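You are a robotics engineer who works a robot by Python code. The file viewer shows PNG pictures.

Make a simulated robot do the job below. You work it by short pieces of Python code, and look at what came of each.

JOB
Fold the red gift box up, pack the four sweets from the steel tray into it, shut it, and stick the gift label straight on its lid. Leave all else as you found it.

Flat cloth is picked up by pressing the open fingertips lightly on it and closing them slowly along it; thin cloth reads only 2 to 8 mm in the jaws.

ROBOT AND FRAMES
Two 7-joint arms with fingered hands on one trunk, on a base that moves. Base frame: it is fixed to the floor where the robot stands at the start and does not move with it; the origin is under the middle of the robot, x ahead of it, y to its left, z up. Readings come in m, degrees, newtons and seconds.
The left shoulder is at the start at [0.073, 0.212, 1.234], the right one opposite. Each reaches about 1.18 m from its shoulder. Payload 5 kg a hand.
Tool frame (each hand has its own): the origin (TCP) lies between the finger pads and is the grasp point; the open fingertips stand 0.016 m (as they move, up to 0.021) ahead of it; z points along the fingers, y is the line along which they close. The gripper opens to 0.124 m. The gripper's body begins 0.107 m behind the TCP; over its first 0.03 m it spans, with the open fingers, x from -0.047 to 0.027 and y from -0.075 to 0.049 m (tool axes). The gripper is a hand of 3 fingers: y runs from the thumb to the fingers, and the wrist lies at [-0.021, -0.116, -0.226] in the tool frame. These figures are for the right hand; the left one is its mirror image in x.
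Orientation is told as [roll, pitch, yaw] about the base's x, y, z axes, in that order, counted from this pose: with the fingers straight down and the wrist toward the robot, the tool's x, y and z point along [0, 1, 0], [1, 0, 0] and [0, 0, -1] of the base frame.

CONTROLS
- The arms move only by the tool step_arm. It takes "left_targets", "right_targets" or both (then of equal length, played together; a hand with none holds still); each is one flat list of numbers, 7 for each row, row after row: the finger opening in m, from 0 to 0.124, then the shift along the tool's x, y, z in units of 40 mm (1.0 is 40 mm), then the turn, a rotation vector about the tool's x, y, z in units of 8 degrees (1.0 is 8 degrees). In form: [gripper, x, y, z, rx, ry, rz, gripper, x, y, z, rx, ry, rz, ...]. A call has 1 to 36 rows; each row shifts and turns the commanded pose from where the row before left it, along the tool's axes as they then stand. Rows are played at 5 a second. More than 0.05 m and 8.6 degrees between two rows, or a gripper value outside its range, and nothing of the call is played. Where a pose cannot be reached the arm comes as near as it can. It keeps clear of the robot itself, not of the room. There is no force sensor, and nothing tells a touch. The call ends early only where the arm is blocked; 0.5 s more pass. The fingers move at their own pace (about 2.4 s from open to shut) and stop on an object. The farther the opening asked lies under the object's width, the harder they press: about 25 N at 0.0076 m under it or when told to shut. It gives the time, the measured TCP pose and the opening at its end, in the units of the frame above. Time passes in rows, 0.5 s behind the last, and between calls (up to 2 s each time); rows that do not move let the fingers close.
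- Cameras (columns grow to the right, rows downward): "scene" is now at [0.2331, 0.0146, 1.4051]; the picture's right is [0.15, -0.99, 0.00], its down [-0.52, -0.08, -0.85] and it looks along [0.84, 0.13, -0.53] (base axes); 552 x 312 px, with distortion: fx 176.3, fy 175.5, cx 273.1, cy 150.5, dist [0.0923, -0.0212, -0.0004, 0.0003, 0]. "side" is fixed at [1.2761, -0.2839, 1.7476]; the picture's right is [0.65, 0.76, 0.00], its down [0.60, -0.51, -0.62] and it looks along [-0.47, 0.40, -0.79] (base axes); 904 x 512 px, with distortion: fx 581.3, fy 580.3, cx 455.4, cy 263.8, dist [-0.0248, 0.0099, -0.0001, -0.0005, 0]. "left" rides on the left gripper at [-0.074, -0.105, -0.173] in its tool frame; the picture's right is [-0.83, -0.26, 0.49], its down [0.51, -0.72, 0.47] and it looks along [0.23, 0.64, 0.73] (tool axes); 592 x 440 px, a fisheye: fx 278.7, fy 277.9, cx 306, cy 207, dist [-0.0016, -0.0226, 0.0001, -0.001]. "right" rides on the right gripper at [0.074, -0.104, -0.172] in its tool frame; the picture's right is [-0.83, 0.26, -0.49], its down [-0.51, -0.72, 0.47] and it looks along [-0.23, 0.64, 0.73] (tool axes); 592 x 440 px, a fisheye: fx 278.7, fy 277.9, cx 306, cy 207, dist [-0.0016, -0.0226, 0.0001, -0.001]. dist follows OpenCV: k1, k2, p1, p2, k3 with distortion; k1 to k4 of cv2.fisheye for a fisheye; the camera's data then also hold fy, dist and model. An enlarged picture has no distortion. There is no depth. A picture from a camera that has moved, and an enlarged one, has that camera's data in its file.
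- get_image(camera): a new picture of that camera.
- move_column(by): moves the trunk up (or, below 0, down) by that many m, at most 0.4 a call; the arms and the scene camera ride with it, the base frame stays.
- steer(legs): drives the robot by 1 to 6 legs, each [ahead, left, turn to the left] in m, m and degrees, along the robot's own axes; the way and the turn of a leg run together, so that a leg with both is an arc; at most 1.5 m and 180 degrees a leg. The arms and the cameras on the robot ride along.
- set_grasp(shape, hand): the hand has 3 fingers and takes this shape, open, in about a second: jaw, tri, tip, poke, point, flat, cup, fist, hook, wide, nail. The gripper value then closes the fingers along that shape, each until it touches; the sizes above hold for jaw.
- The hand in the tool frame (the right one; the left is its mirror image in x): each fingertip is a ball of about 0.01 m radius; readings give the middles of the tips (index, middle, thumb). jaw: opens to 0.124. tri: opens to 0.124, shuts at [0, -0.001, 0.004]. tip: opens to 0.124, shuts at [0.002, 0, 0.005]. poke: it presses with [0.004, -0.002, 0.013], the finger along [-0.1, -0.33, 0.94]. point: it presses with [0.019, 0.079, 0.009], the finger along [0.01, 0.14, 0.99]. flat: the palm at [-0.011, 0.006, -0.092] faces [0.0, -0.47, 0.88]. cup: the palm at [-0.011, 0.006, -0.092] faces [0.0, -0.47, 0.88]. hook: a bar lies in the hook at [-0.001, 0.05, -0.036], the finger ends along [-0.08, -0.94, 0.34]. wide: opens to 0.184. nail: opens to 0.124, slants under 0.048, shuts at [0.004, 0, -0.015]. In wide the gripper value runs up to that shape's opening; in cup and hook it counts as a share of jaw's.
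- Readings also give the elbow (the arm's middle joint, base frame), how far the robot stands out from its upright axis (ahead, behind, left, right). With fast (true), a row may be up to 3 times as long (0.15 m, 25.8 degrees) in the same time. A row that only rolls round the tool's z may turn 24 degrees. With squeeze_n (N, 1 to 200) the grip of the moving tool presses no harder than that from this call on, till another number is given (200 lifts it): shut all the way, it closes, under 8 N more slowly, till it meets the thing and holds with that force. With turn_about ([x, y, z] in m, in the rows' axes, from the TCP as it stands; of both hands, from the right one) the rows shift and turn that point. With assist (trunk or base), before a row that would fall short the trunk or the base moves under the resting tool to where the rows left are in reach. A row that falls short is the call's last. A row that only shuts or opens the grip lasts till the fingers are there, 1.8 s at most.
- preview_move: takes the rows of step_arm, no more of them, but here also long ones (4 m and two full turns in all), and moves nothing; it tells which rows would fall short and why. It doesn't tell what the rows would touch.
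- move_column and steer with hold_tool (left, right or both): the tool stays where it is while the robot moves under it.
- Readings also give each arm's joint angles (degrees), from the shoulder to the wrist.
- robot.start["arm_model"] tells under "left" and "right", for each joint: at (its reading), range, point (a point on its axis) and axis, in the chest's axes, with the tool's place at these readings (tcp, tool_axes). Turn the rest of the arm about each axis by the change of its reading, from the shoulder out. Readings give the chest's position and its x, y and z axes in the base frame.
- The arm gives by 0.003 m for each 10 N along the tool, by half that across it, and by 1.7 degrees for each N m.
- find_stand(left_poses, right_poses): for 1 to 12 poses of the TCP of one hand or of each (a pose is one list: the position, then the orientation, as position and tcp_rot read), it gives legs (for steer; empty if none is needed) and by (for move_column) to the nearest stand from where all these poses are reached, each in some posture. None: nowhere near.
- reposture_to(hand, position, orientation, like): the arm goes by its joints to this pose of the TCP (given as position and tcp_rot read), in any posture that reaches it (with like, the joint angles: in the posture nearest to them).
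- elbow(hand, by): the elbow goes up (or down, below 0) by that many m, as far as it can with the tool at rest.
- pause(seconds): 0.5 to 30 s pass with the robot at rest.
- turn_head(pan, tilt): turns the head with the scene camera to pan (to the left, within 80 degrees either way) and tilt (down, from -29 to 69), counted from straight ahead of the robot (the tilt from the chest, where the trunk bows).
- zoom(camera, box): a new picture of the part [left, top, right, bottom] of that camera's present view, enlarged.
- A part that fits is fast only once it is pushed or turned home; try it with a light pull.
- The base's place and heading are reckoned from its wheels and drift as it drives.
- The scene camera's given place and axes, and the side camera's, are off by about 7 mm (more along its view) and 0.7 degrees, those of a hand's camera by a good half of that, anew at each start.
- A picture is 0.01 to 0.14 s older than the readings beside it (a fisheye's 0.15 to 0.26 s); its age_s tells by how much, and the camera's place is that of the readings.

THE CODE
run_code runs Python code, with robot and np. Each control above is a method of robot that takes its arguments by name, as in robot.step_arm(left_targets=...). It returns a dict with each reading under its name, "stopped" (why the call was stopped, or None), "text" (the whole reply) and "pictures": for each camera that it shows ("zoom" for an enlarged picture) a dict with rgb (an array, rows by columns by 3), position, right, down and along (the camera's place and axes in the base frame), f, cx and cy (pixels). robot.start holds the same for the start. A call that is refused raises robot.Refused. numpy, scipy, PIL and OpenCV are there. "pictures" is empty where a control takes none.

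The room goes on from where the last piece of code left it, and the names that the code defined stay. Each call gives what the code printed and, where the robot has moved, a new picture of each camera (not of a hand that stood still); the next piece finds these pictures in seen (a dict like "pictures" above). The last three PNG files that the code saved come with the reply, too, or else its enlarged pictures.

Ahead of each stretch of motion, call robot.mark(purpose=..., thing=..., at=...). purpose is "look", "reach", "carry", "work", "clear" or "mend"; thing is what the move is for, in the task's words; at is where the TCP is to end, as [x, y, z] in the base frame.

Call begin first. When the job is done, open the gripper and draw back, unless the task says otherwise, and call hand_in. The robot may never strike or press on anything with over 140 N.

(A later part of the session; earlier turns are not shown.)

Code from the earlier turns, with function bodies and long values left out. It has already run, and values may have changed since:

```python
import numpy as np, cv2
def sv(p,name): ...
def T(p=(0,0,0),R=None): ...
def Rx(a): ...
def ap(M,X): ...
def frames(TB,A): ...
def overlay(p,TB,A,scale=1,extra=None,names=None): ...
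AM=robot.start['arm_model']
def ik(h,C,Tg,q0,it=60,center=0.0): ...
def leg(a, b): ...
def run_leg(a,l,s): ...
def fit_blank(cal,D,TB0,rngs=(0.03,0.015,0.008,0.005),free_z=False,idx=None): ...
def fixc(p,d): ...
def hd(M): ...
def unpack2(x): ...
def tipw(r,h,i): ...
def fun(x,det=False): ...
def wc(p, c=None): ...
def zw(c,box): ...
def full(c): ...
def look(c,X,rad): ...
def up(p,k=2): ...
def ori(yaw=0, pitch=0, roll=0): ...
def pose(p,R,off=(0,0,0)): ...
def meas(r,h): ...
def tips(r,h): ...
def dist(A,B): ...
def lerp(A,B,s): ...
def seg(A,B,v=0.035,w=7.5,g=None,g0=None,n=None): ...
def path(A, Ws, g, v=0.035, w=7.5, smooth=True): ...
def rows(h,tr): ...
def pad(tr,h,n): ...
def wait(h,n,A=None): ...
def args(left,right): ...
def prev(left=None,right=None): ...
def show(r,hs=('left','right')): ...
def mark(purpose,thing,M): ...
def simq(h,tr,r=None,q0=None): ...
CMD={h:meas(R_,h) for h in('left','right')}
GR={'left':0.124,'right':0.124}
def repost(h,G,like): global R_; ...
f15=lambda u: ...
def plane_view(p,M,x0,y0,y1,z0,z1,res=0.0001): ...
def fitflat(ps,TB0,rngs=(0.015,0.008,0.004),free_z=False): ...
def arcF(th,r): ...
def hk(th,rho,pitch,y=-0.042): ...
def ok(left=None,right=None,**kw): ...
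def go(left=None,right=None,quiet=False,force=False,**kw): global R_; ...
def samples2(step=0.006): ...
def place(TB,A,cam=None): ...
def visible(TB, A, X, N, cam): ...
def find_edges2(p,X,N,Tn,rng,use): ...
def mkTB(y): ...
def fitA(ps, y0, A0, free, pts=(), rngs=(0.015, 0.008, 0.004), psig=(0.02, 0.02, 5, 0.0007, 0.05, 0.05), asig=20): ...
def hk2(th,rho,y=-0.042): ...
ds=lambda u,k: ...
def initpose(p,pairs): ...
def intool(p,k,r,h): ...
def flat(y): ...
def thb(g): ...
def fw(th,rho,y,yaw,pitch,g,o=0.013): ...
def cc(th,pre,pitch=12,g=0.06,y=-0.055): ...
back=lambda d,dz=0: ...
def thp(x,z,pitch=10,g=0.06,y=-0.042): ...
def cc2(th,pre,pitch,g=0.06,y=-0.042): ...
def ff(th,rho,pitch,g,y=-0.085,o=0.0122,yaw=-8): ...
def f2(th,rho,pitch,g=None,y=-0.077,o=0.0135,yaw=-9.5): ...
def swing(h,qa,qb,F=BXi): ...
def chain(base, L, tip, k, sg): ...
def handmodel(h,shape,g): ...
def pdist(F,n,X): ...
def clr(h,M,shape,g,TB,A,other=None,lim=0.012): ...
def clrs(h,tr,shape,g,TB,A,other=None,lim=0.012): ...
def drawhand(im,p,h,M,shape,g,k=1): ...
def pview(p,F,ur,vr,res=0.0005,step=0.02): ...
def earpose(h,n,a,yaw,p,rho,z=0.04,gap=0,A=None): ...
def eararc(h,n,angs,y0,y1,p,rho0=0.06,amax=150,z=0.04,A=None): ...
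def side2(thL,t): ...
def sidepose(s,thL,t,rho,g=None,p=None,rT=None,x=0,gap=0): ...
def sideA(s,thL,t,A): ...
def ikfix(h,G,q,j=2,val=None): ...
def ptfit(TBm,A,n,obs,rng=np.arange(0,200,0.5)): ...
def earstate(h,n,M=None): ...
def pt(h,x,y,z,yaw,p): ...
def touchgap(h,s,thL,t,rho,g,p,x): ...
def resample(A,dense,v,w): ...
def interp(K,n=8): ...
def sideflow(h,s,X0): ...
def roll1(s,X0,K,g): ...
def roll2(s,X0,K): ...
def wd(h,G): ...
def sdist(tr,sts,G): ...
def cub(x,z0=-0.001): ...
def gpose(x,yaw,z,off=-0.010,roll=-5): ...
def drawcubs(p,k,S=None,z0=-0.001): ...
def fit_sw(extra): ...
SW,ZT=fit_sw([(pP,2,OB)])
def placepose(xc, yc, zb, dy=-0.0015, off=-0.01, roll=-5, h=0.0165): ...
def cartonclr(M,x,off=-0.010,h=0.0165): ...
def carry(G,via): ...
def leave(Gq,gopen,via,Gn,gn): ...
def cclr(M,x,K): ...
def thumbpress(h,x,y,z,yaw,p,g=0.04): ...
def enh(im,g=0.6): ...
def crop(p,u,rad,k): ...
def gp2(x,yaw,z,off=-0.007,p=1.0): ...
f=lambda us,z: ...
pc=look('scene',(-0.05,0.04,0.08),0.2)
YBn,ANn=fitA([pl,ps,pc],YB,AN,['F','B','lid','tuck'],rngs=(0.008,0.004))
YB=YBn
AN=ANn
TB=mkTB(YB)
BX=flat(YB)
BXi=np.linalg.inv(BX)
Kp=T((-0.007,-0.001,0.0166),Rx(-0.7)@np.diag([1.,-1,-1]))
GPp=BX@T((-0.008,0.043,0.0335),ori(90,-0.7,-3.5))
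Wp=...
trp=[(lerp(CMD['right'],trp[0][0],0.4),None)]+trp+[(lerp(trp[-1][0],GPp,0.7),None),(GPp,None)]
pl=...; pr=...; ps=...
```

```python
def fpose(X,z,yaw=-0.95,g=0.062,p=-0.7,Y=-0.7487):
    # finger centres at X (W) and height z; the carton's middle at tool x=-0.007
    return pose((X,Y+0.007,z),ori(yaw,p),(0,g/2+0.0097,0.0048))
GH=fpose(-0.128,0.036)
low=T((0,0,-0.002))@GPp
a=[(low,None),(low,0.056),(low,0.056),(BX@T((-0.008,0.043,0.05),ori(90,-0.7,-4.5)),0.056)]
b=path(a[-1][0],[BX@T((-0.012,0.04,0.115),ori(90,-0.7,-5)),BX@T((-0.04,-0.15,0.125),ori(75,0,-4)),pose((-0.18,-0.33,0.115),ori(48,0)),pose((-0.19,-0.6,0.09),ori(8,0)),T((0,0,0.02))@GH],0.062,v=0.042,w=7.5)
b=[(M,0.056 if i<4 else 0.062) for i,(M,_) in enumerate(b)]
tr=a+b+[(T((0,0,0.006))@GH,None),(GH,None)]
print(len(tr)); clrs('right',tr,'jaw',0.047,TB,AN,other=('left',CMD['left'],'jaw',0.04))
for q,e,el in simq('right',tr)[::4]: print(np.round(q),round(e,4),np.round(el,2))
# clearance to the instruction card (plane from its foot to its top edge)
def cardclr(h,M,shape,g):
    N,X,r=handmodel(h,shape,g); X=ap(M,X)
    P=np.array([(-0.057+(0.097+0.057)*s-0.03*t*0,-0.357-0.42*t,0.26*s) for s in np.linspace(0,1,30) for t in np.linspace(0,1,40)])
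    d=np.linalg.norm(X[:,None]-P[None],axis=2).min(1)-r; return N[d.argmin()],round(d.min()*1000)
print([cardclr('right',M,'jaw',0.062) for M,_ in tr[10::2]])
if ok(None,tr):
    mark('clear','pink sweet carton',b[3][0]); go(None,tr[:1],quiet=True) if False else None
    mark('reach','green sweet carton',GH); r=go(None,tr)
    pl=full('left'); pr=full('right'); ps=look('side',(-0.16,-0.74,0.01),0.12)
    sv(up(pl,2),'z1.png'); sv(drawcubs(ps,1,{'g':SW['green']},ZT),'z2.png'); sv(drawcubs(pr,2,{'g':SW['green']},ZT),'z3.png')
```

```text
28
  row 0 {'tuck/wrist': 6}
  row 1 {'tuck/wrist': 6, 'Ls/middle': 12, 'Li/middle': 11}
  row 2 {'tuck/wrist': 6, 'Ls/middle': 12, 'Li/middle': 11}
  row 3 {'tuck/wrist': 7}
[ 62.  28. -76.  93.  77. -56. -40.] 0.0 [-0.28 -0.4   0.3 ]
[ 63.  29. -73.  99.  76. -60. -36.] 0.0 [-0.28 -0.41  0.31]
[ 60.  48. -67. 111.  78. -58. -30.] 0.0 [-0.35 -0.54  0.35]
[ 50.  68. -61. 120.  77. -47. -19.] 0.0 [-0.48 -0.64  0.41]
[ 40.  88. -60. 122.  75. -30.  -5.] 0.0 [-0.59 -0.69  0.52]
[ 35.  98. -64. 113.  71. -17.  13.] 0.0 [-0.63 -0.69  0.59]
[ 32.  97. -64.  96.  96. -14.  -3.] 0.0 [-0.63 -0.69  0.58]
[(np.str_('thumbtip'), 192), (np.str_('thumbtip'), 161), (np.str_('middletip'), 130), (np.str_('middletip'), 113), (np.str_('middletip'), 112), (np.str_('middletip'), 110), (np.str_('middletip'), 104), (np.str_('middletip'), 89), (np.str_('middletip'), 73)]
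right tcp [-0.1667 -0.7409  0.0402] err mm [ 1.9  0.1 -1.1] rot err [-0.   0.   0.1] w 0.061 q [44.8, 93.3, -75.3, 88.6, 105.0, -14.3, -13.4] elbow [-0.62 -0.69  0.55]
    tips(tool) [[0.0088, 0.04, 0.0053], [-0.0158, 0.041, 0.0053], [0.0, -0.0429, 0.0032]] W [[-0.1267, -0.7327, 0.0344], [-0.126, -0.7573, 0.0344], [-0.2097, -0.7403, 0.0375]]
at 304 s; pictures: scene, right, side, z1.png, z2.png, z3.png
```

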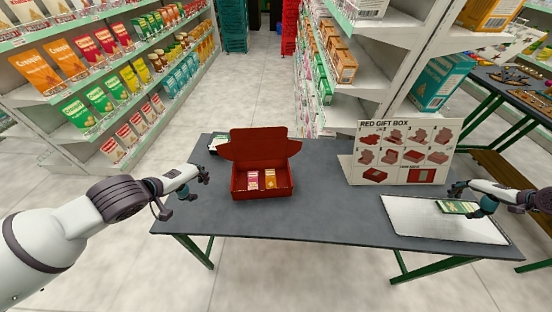

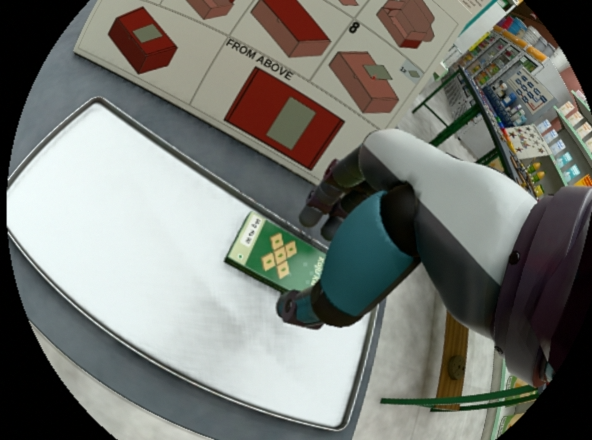

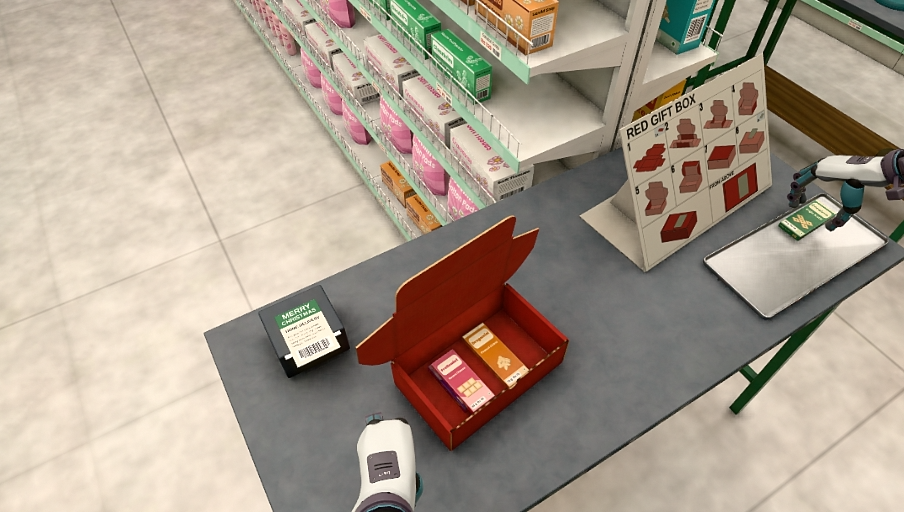

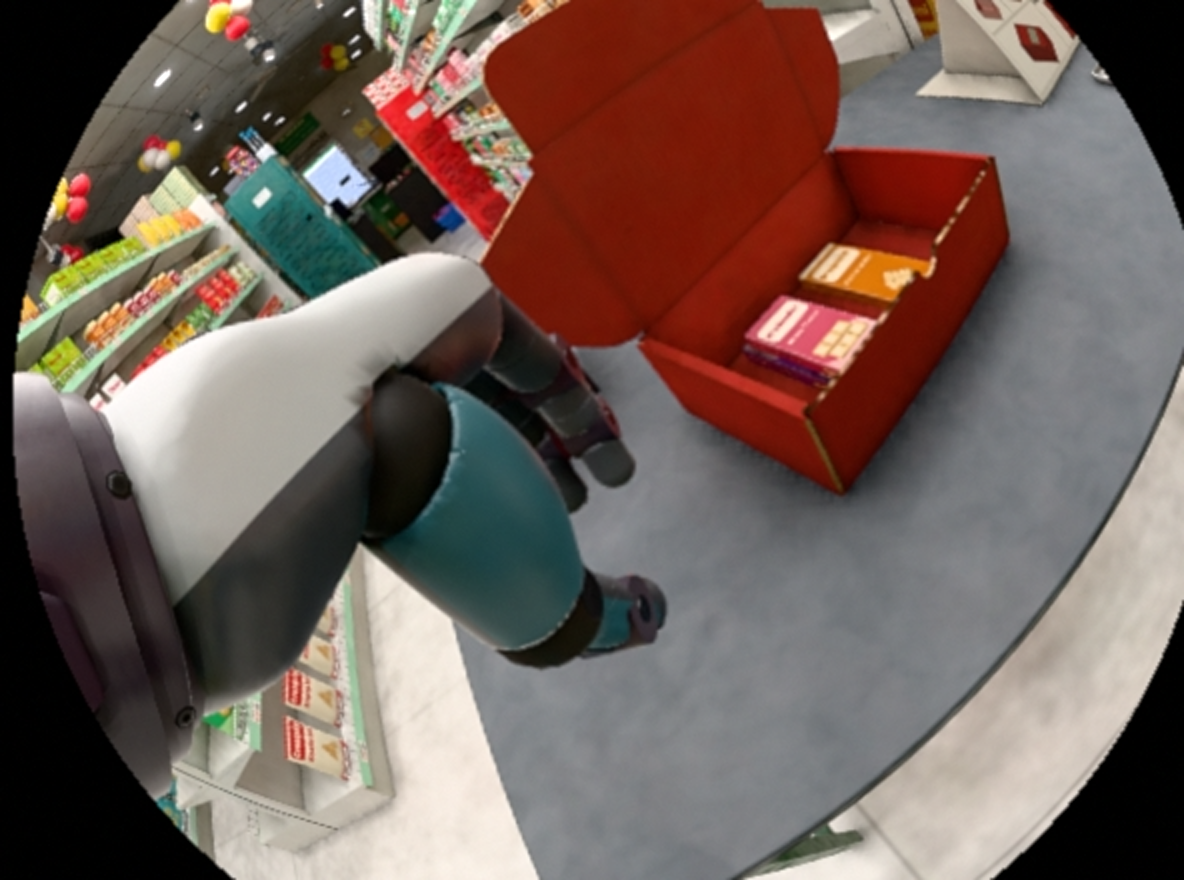

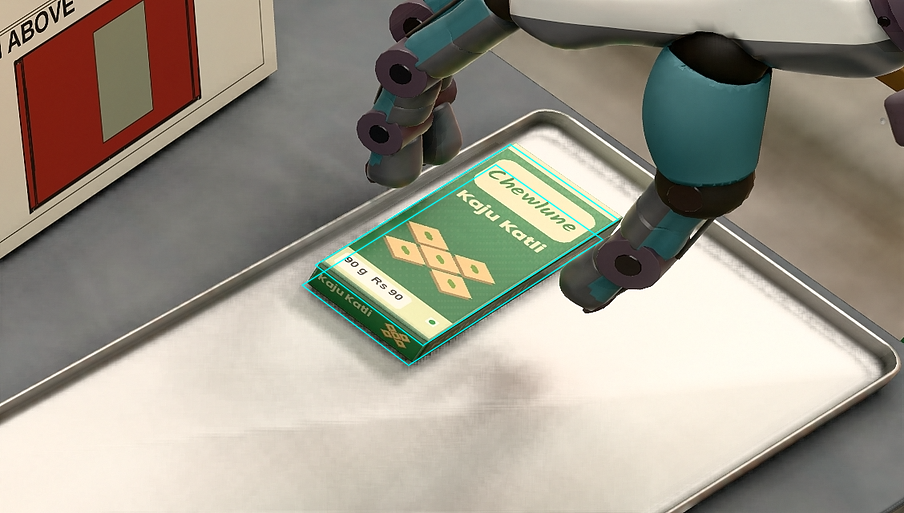

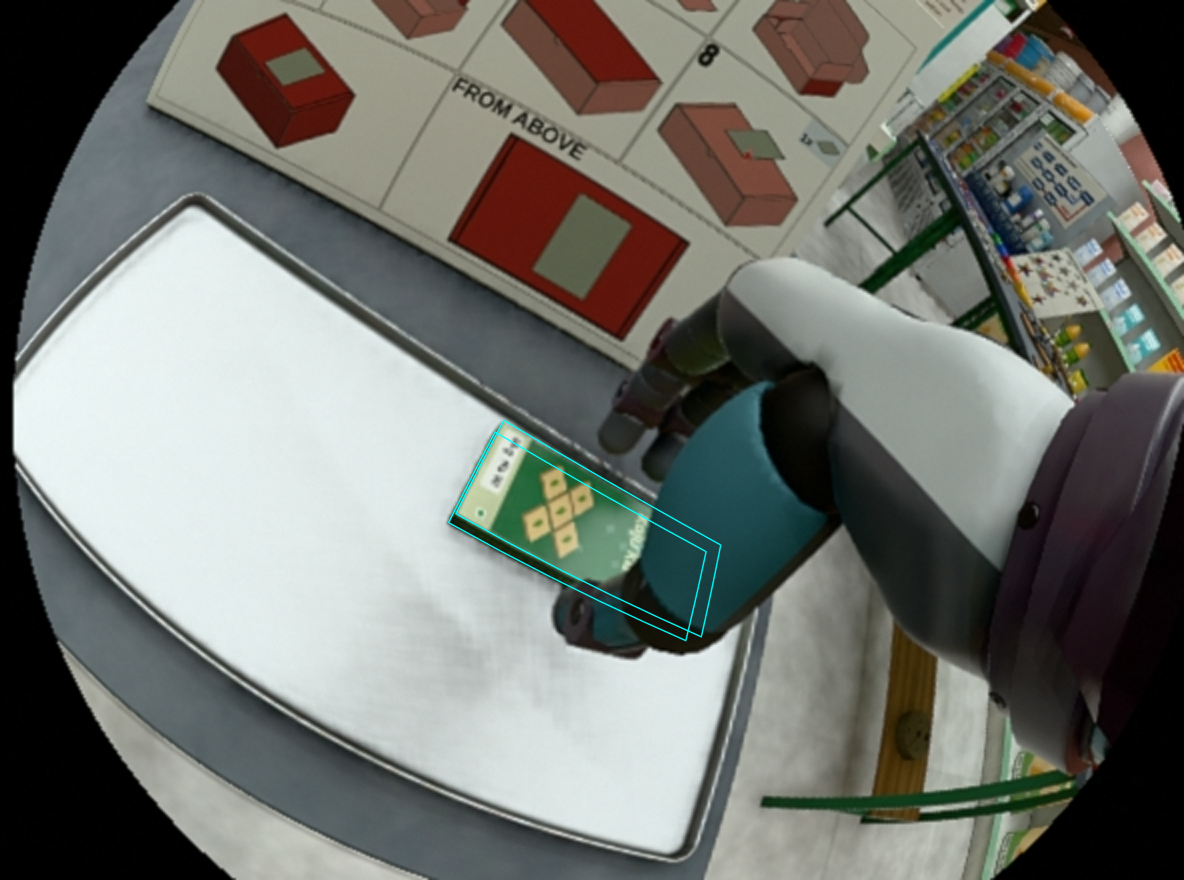

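```python
prz=look('right',(-0.13,-0.70,0.01),0.07); psz=look('side',(-0.13,-0.70,0.01),0.07)
ims=[]
for p in (prz,psz):
    F=T((0,0,0.011))
    im=pview(p,F,(-0.15,-0.10),(-0.78,-0.62),res=0.0002,step=0.01); ims.append(im)
sv(np.concatenate(ims,1),'z1.png'); sv(prz,'z2.png'); sv(psz,'z3.png')
print(prz['position'],psz['position'])
```

```text
[-0.2736 -0.6654  0.221 ] [-0.4355  0.3525  0.9261]
at 304 s; pictures: z1.png, z2.png, z3.png
```

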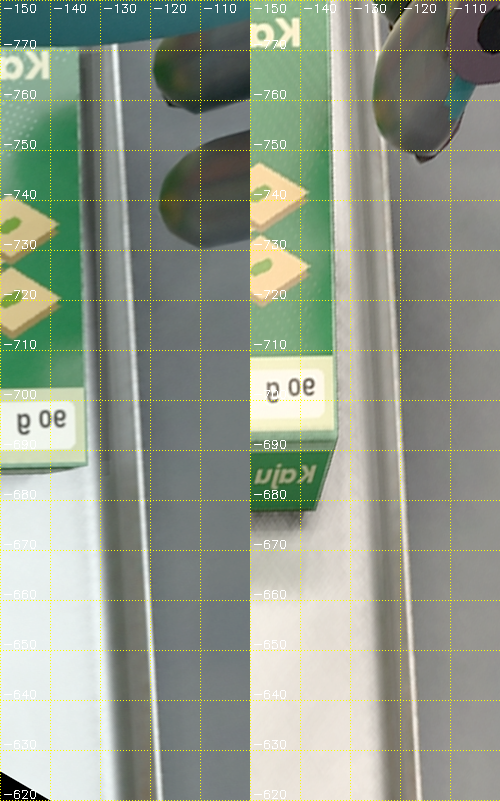

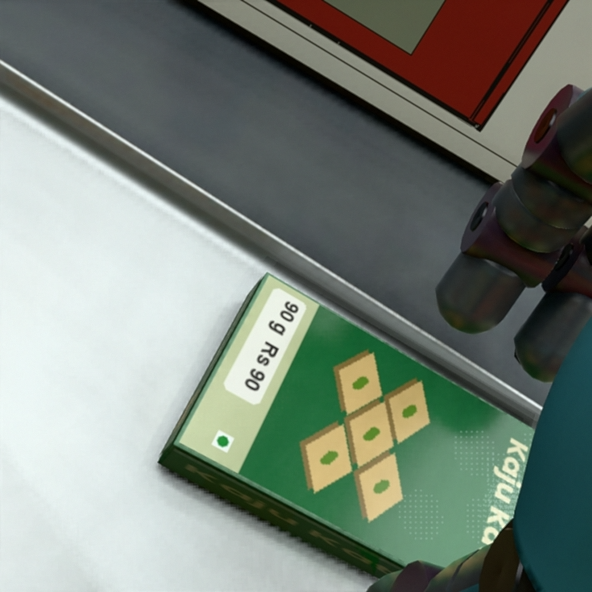

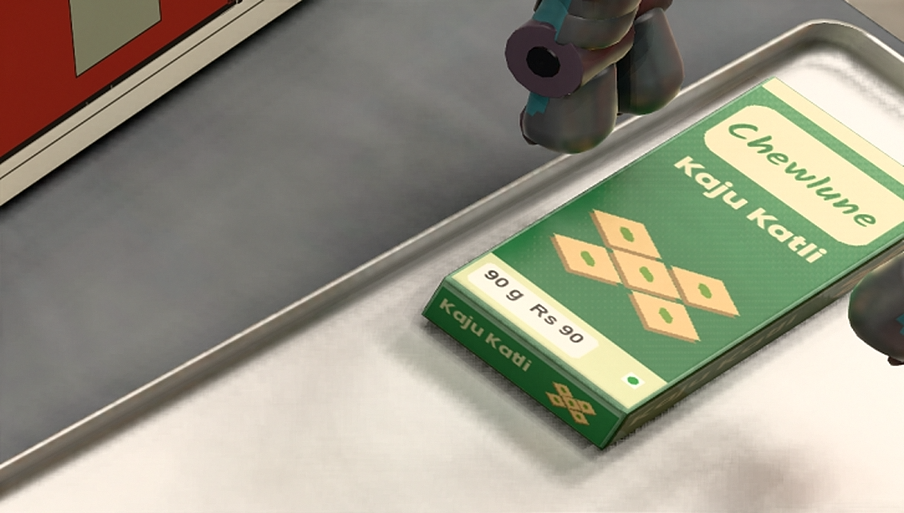

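```python
tr=[(fpose(X,z),None) for X,z in [(-0.1295,0.028),(-0.131,0.0222),(-0.137,0.0212),(-0.144,0.0205),(-0.151,0.020)]]
if ok(None,tr):
    mark('work','green sweet carton',tr[-1][0]); r=go(None,tr)
    pr=full('right'); prz=look('right',(-0.15,-0.71,0.01),0.07); ps=look('side',(-0.16,-0.74,0.01),0.1)
    F=T((0,0,0.0135))
    sv(np.concatenate([pview(p,F,(-0.23,-0.10),(-0.82,-0.66),res=0.0003,step=0.01) for p in (pr,ps)],1),'z1.png'); sv(ps,'z2.png'); sv(prz,'z3.png')
```

```text
right tcp [-0.1913 -0.7421  0.0258] err mm [ 0.3 -1.1  0.5] rot err [-0.1 -0.4  0.1] w 0.0628 q [43.6, 94.5, -77.9, 89.7, 111.2, -10.3, -19.4] elbow [-0.62 -0.7   0.55]
    tips(tool) [[0.0078, 0.0415, 0.0052], [-0.0148, 0.041, 0.0047], [0.0, -0.0429, 0.0032]] W [[-0.1497, -0.7349, 0.0203], [-0.1505, -0.7575, 0.0209], [-0.2342, -0.7415, 0.0228]]
at 306 s; pictures: scene, right, side, z1.png, z2.png, z3.png
```

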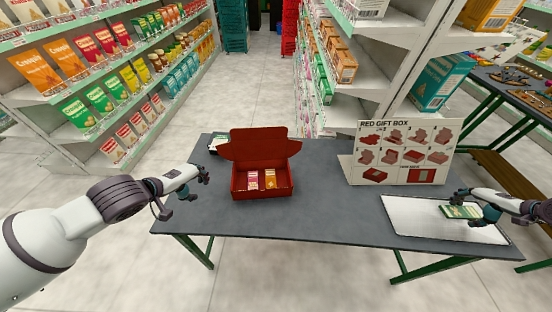

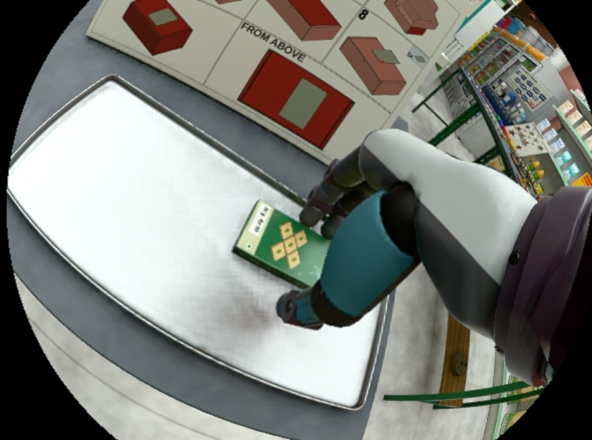

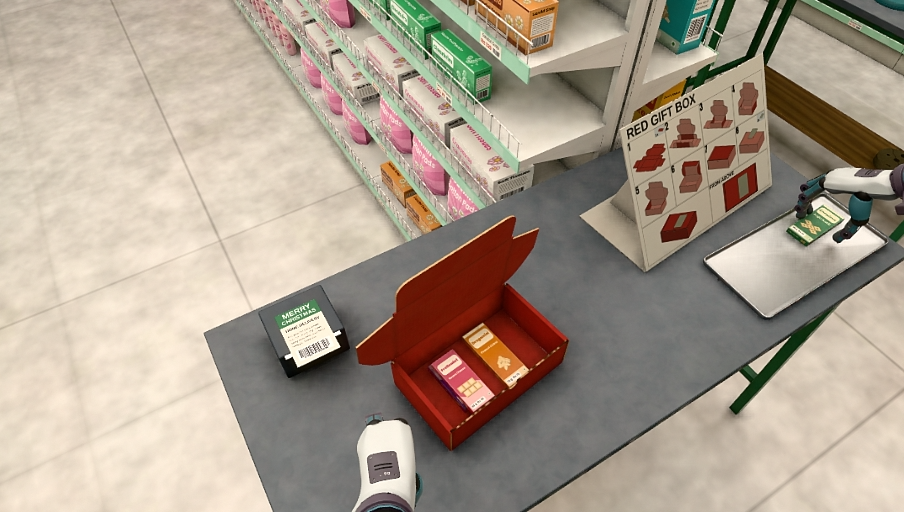

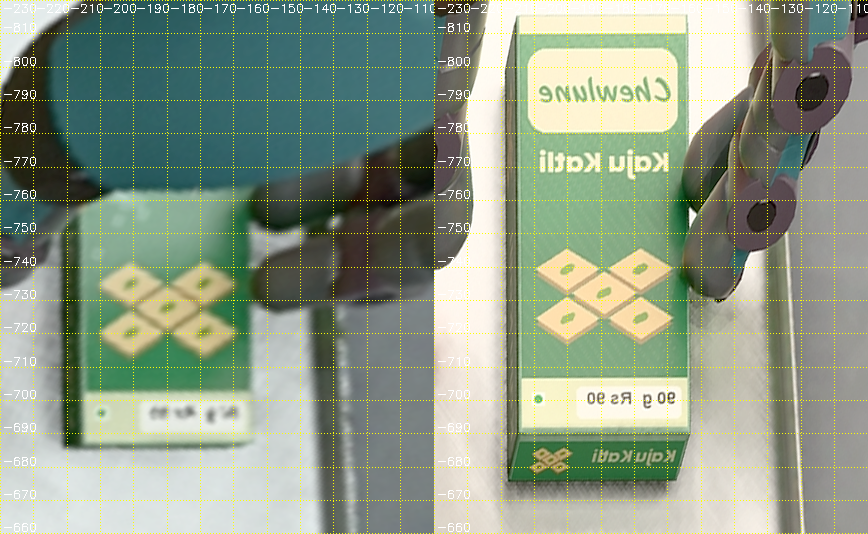

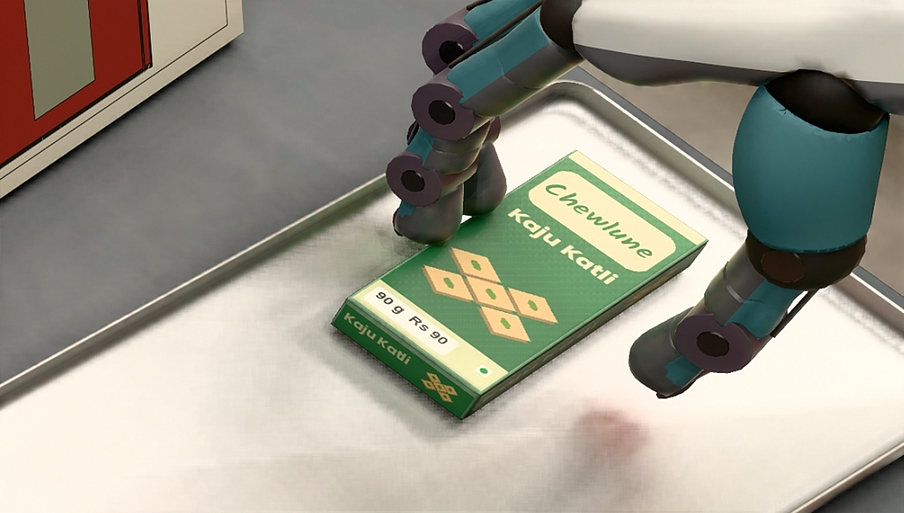

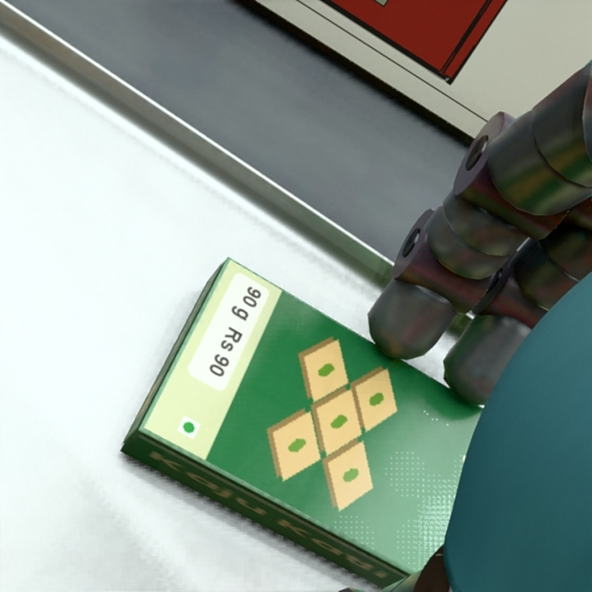

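```python
SW['green'][:3]=(-0.180,-0.750,-0.3)
GG=gp2(SW['green'],-0.4,0.0176,p=-0.7); print(GG[:3,3])
tr=[(T((-0.003,0,0.005))@GG,0.059),(GG,0.059),(GG,0.0)]+wait('right',3,GG)+[(T((0,0,z))@GG,None) for z in (0.003,0.007,0.013,0.022)]
if ok(None,tr):
    mark('reach','green sweet carton',GG); r=go(None,tr,squeeze_n=18)
    pr=full('right'); prz=look('right',(-0.18,-0.72,0.03),0.07); ps=look('side',(-0.17,-0.74,0.02),0.1)
    sv(up(pr,2),'z1.png'); sv(ps,'z2.png'); sv(prz,'z3.png')
```

```text
[-0.18   -0.743   0.0176]
right tcp [-0.1796 -0.7433  0.04  ] err mm [ 0.3 -0.3  0.4] rot err [0.1 0.1 0.1] w 0.0468 q [44.1, 94.6, -76.1, 89.5, 109.3, -13.2, -17.8] elbow [-0.62 -0.69  0.56]
    tips(tool) [[0.0093, 0.0326, 0.0046], [-0.0164, 0.0321, 0.0046], [-0.0002, -0.0341, 0.0028]] W [[-0.147, -0.7341, 0.0349], [-0.1477, -0.7598, 0.0349], [-0.2138, -0.7433, 0.0376]]
at 309 s; pictures: scene, right, side, z1.png, z2.png, z3.png
```

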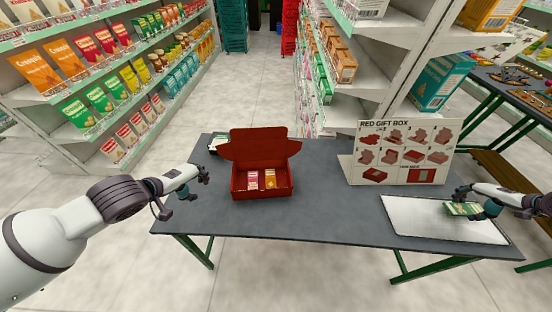

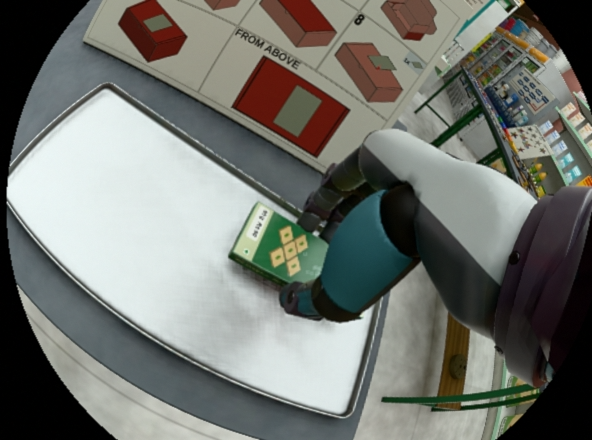

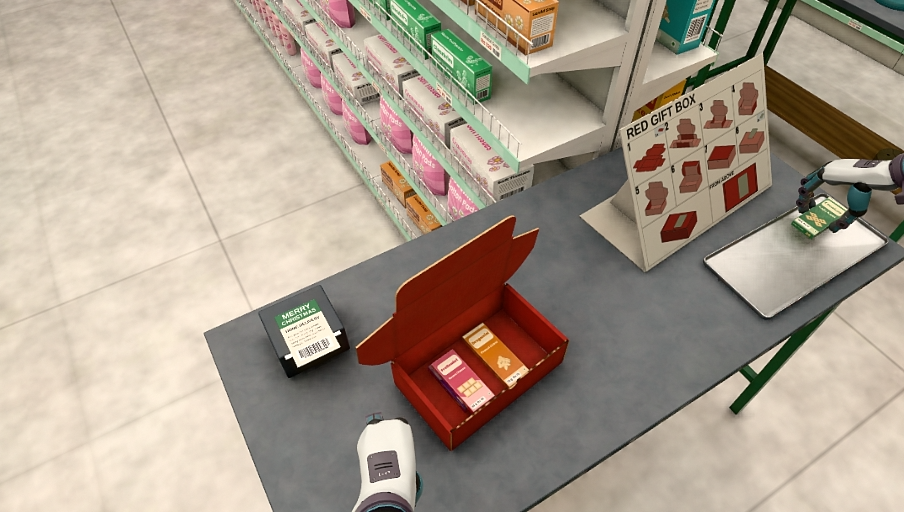

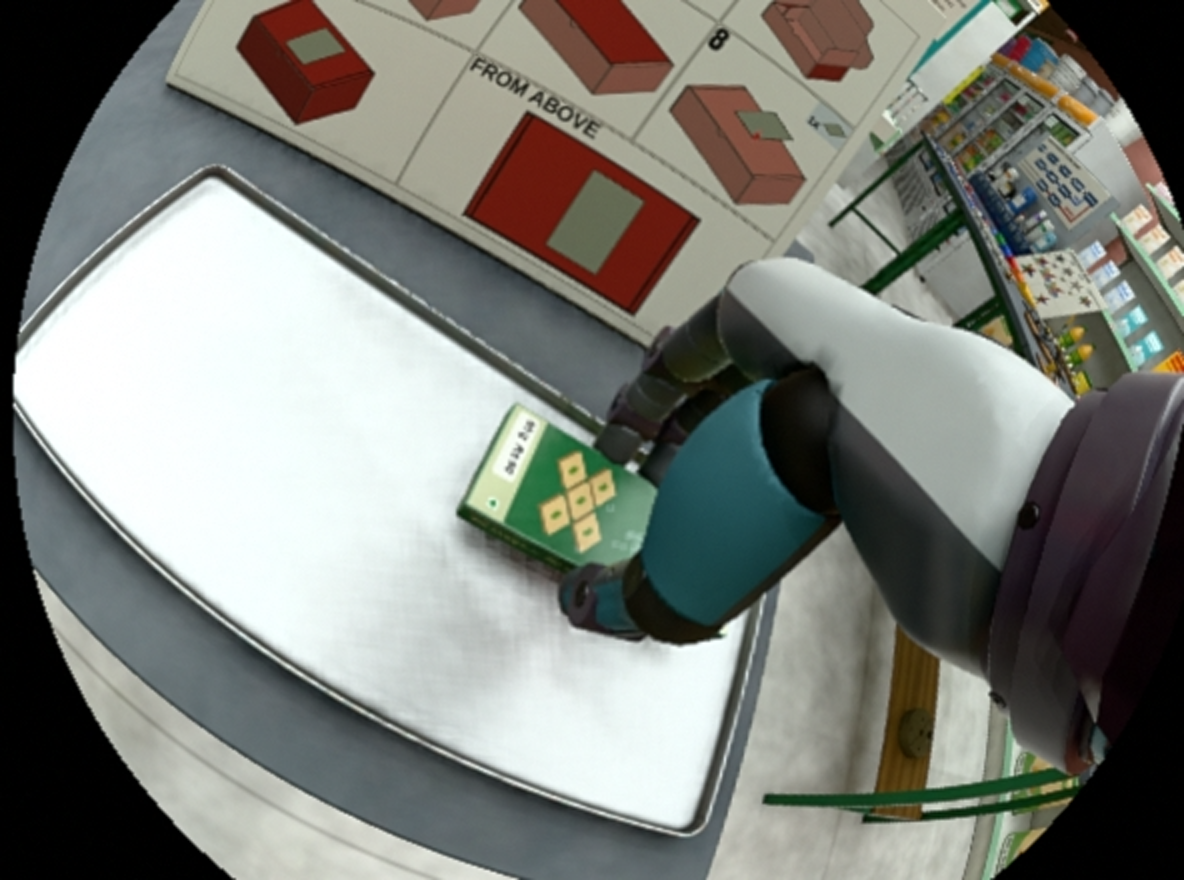

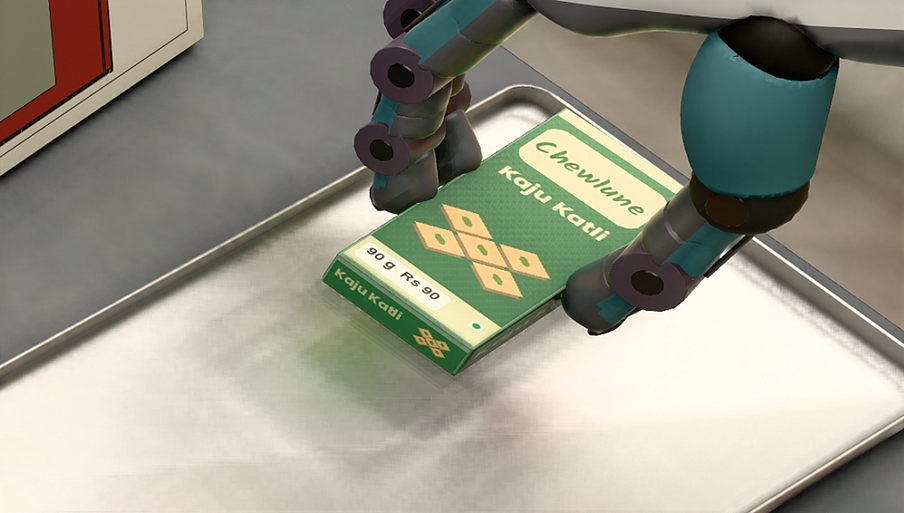

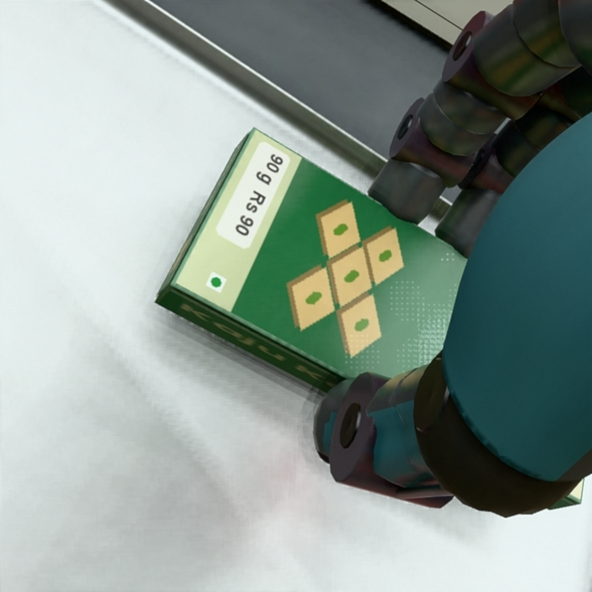

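```python
src='''
def tuckpinch(t,pitch,rho=0.052,y=0.04,lid=None,back=0.0):
    A={**AN,'tuck':t,'lid':AN['lid'] if lid is None else lid}; F=frames(TB,A)['tuck']
    return pose(ap(F,(rho,y,-0.001)),BX[:3,:3]@ori(0,pitch),(0,0,0.0045+back)),A
def cardclr(h,M,shape,g):
    N,X,r=handmodel(h,shape,g); X=ap(M,X)
    P=np.array([(-0.057+(0.097+0.057)*s-0.03*t,-0.355-0.42*t,0.26*s) for s in np.linspace(0,1,30) for t in np.linspace(0,1,40)])
    d=np.linalg.norm(X[:,None]-P[None],axis=2).min(1)-r; return str(N[d.argmin()]),round(d.min()*1000)
'''
open('lib8.py','w').write(src); exec(src)
Kg=T((-0.007,-0.001,0.0163),Rx(-0.7)@np.diag([1.,-1,-1]))
GPg=BX@T((-0.003,-0.041,0.0305),ori(90,-0.7,-2))
Wg=[pose((-0.185,-0.66,0.052),ori(6,-0.7)),pose((-0.18,-0.44,0.062),ori(45,-0.7)),pose((-0.12,-0.29,0.105),ori(76,-0.7,-2)),BX@T((-0.025,-0.19,0.118),ori(90,-0.7,-3)),BX@T((-0.004,-0.05,0.112),ori(90,-0.7,-3))]
trg=path(CMD['right'],Wg+[BX@T((-0.003,-0.041,0.075),ori(90,-0.7,-3)),BX@T((-0.003,-0.041,0.05),ori(90,-0.7,-2.5))],None,v=0.036,w=7)
trg=[(lerp(CMD['right'],trg[0][0],0.4),None)]+trg+[(lerp(trg[-1][0],GPg,0.7),None),(GPg,None)]
for i,(M,_) in enumerate(trg):
    o=clr('right',M,'jaw',0.047,TB,AN); c_=cclr(M,SW['green'],Kg)
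    if o or c_: print(i,np.round(ap(BXi,M[:3,3]),3),o,c_)
print(len(trg),np.round(BXi@GPg@Kg,4))
TH0,_=tuckpinch(AN['tuck'],20,back=0.04)
TH0=T(TH0[:3,3]+0,TH0[:3,:3]); print(ap(BXi,TH0[:3,3]))
trl=path(CMD['left'],[pose((-0.13,0.22,0.27),ori(-10,18)),T((-0.02,0.03,0.015))@TH0,TH0],0.04,v=0.03)
print(len(trl)); trl=wait('left',len(trg)-len(trl)-2)+trl
for i,(M,_) in enumerate(trl):
    o=clr('left',M,'jaw',0.04,TB,AN,other=('right',trg[i][0],'jaw',0.047),lim=0.03)
    if o: print('L',i,o)
print(ok(trl,trg))
fold=[tuckpinch(t,p) for t,p in [(4,22),(15,35),(30,50),(50,64),(70,76),(85,83),(97,88)]]
for M,A in fold: print(np.round(M[:3,3],3),round(wd('left',M),2),clr('left',M,'jaw',0.002,TB,A,lim=0.03))
tt=[(M,None) for M,A in fold]
for q,e,el in simq('left',trl[-8:]+tt): print(np.round(q),round(e,4),np.round(el,2))
print(AM['left']['range'])
```

```text
22 [-0.003 -0.044  0.085] {'tuck/wrist': 8} {}
23 [-0.003 -0.041  0.05 ] {'tuck/wrist': 8} {}
24 [-0.003 -0.041  0.036] {'lid/wrist': 11, 'DR/wrist': 12, 'tuck/wrist': 9} {}
25 [-0.003 -0.041  0.031] {'lid/wrist': 10, 'DR/wrist': 11, 'tuck/wrist': 9} {}
26 [[-0.9994  0.0004 -0.0349  0.0046]
 [-0.0004 -1.     -0.     -0.0422]
 [-0.0349  0.      0.9994  0.0145]
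 [ 0.      0.      0.      1.    ]]
[0.0447 0.04   0.316 ]
12
L 20 {'tuck/indextip': 28}
L 21 {'tuck/indextip': 28, 'tuck/middletip': 28}
L 23 {'tuck/indextip': 25, 'tuck/middletip': 25}
True
[-0.004  0.091  0.278] 0.48 {'tuck/index': 7, 'tuck/indextip': -1, 'tuck/middle': 9, 'tuck/middletip': -1, 'tuck/thumb': 17, 'tuck/thumbtip': 0}
[-0.015  0.09   0.275] 0.45 {'tuck/index': 7, 'tuck/indextip': -1, 'tuck/middle': 9, 'tuck/middletip': -1, 'tuck/thumb': 17, 'tuck/thumbtip': 0}
[-0.027  0.089  0.268] 0.45 {'tuck/index': 7, 'tuck/indextip': -1, 'tuck/middle': 9, 'tuck/middletip': -1, 'tuck/thumb': 17, 'tuck/thumbtip': 0}
[-0.041  0.088  0.254] 0.48 {'tuck/index': 8, 'tuck/indextip': -1, 'tuck/middle': 10, 'tuck/middletip': -1, 'tuck/thumb': 15, 'tuck/thumbtip': 0}
[-0.048  0.087  0.237] 0.53 {'tuck/index': 10, 'tuck/indextip': -1, 'tuck/middle': 13, 'tuck/middletip': -1, 'tuck/thumb': 13, 'tuck/thumbtip': 0}
[-0.05   0.087  0.223] 0.56 {'tuck/index': 13, 'tuck/indextip': -1, 'tuck/middle': 15, 'tuck/middletip': -1, 'tuck/thumb': 11, 'tuck/thumbtip': -1}
[-0.049  0.087  0.212] 0.59 {'tuck/index': 14, 'tuck/indextip': -1, 'tuck/middle': 16, 'tuck/middletip': -1, 'tuck/thumb': 10, 'tuck/thumbtip': -1}
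[ 20.  55. -19. 142.  27. -73.  42.] 0.0 [-0.56  0.59  0.27]
[ 26.  52. -23. 142.  24. -79.  45.] 0.0 [-0.53  0.58  0.26]
[ 32.  48. -27. 142.  22. -84.  47.] 0.0 [-0.49  0.56  0.25]
[ 38.  45. -32. 140.  19. -89.  49.] 0.0 [-0.45  0.53  0.25]
[ 43.  41. -36. 138.  16. -94.  52.] 0.0 [-0.41  0.51  0.26]
[ 50.  40. -43. 136.  15. -97.  57.] 0.0 [-0.38  0.5   0.28]
[ 58.  40. -51. 133.  15. -98.  64.] 0.0 [-0.34  0.5   0.31]
[ 63.  39. -58. 130.  15. -97.  68.] 0.0 [-0.32  0.49  0.33]
[ 61.  40. -61. 128.  10. -92.  70.] 0.0 [-0.34  0.5   0.32]
[ 56.  42. -65. 131.  -9. -88.  74.] 0.0 [-0.36  0.51  0.3 ]
[ 49.  42. -69. 131. -33. -83.  79.] 0.0 [-0.4   0.51  0.26]
[ 41.  42. -71. 127. -56. -79.  86.] 0.0 [-0.44  0.51  0.23]
[ 36.  40. -71. 120. -76. -77.  96.] 0.0 [-0.46  0.5   0.21]
[ 33.  39. -70. 115. -87. -77. 102.] 0.0 [-0.48  0.48  0.19]
[ 32.  37. -69. 110. -94. -77. 107.] 0.0 [-0.48  0.47  0.18]
[[-66.0, 170.0], [-23.0, 147.0], [-147.0, 147.0], [2.0, 144.0], [-164.0, 164.0], [-115.0, 115.0], [-172.0, 172.0]]
at 309 s; pictures: scene, side
```

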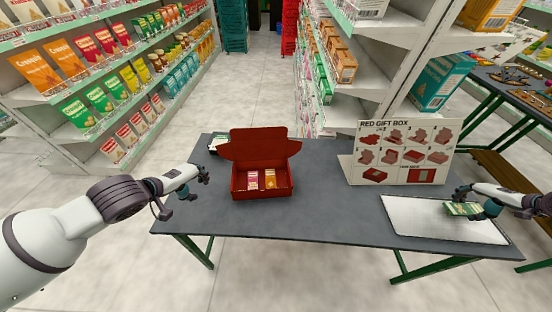

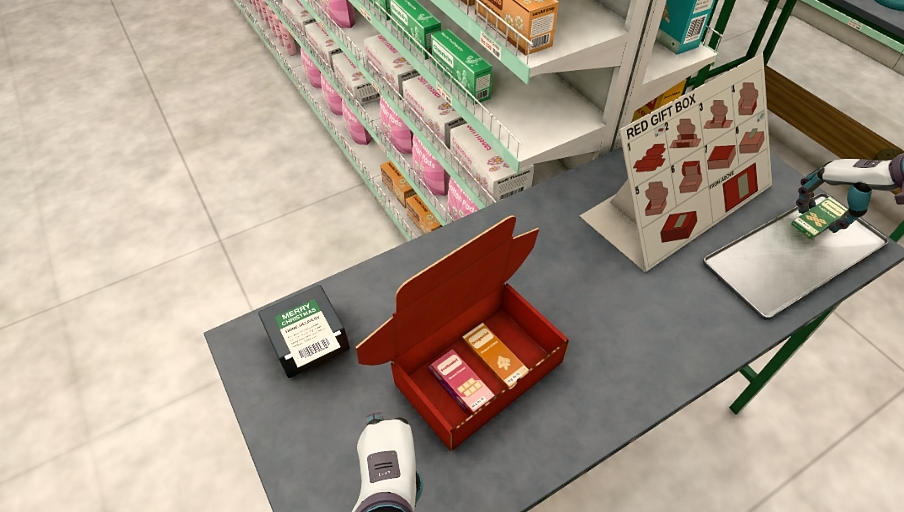

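```python
mark('carry','green sweet carton',GPg); r=go(trl,trg)
pl=full('left'); pr=full('right'); ps=look('side',(-0.05,0.04,0.1),0.25)
sv(overlay(pl,TB,AN,2,names=['tuck','lid','DL','DR','F']),'z1.png'); sv(ps,'z2.png'); sv(up(pr,2),'z3.png')
```

```text
left tcp [-0.0148  0.0906  0.3157] err mm [ 2.6  0.9 -0.3] rot err [0.2 0.  0. ] w 0.039 q [46.8, 26.8, -38.8, 129.4, 4.6, -100.0, 48.3] elbow [-0.36  0.41  0.22]
    tips(tool) [[-0.0089, 0.03, 0.0052], [0.0163, 0.0305, 0.0051], [0.0, -0.0315, 0.0035]] W [[0.0158, 0.0845, 0.321], [0.0139, 0.1096, 0.3214], [-0.0431, 0.0881, 0.3016]]
right tcp [-0.0589  0.0046  0.0291] err mm [-1.3 -0.2 -1.4] rot err [ 0.1 -0.2 -0.1] w 0.0468 q [61.8, 35.4, -73.6, 94.9, 83.5, -57.3, -46.6] elbow [-0.3  -0.46  0.31]
    tips(tool) [[0.0093, 0.0326, 0.0046], [-0.0164, 0.0321, 0.0046], [-0.0002, -0.0341, 0.0028]] W [[-0.0709, 0.0362, 0.0238], [-0.0452, 0.038, 0.0248], [-0.0556, -0.0294, 0.0266]]
at 315 s; pictures: scene, right, left, side, z1.png, z2.png, z3.png
```

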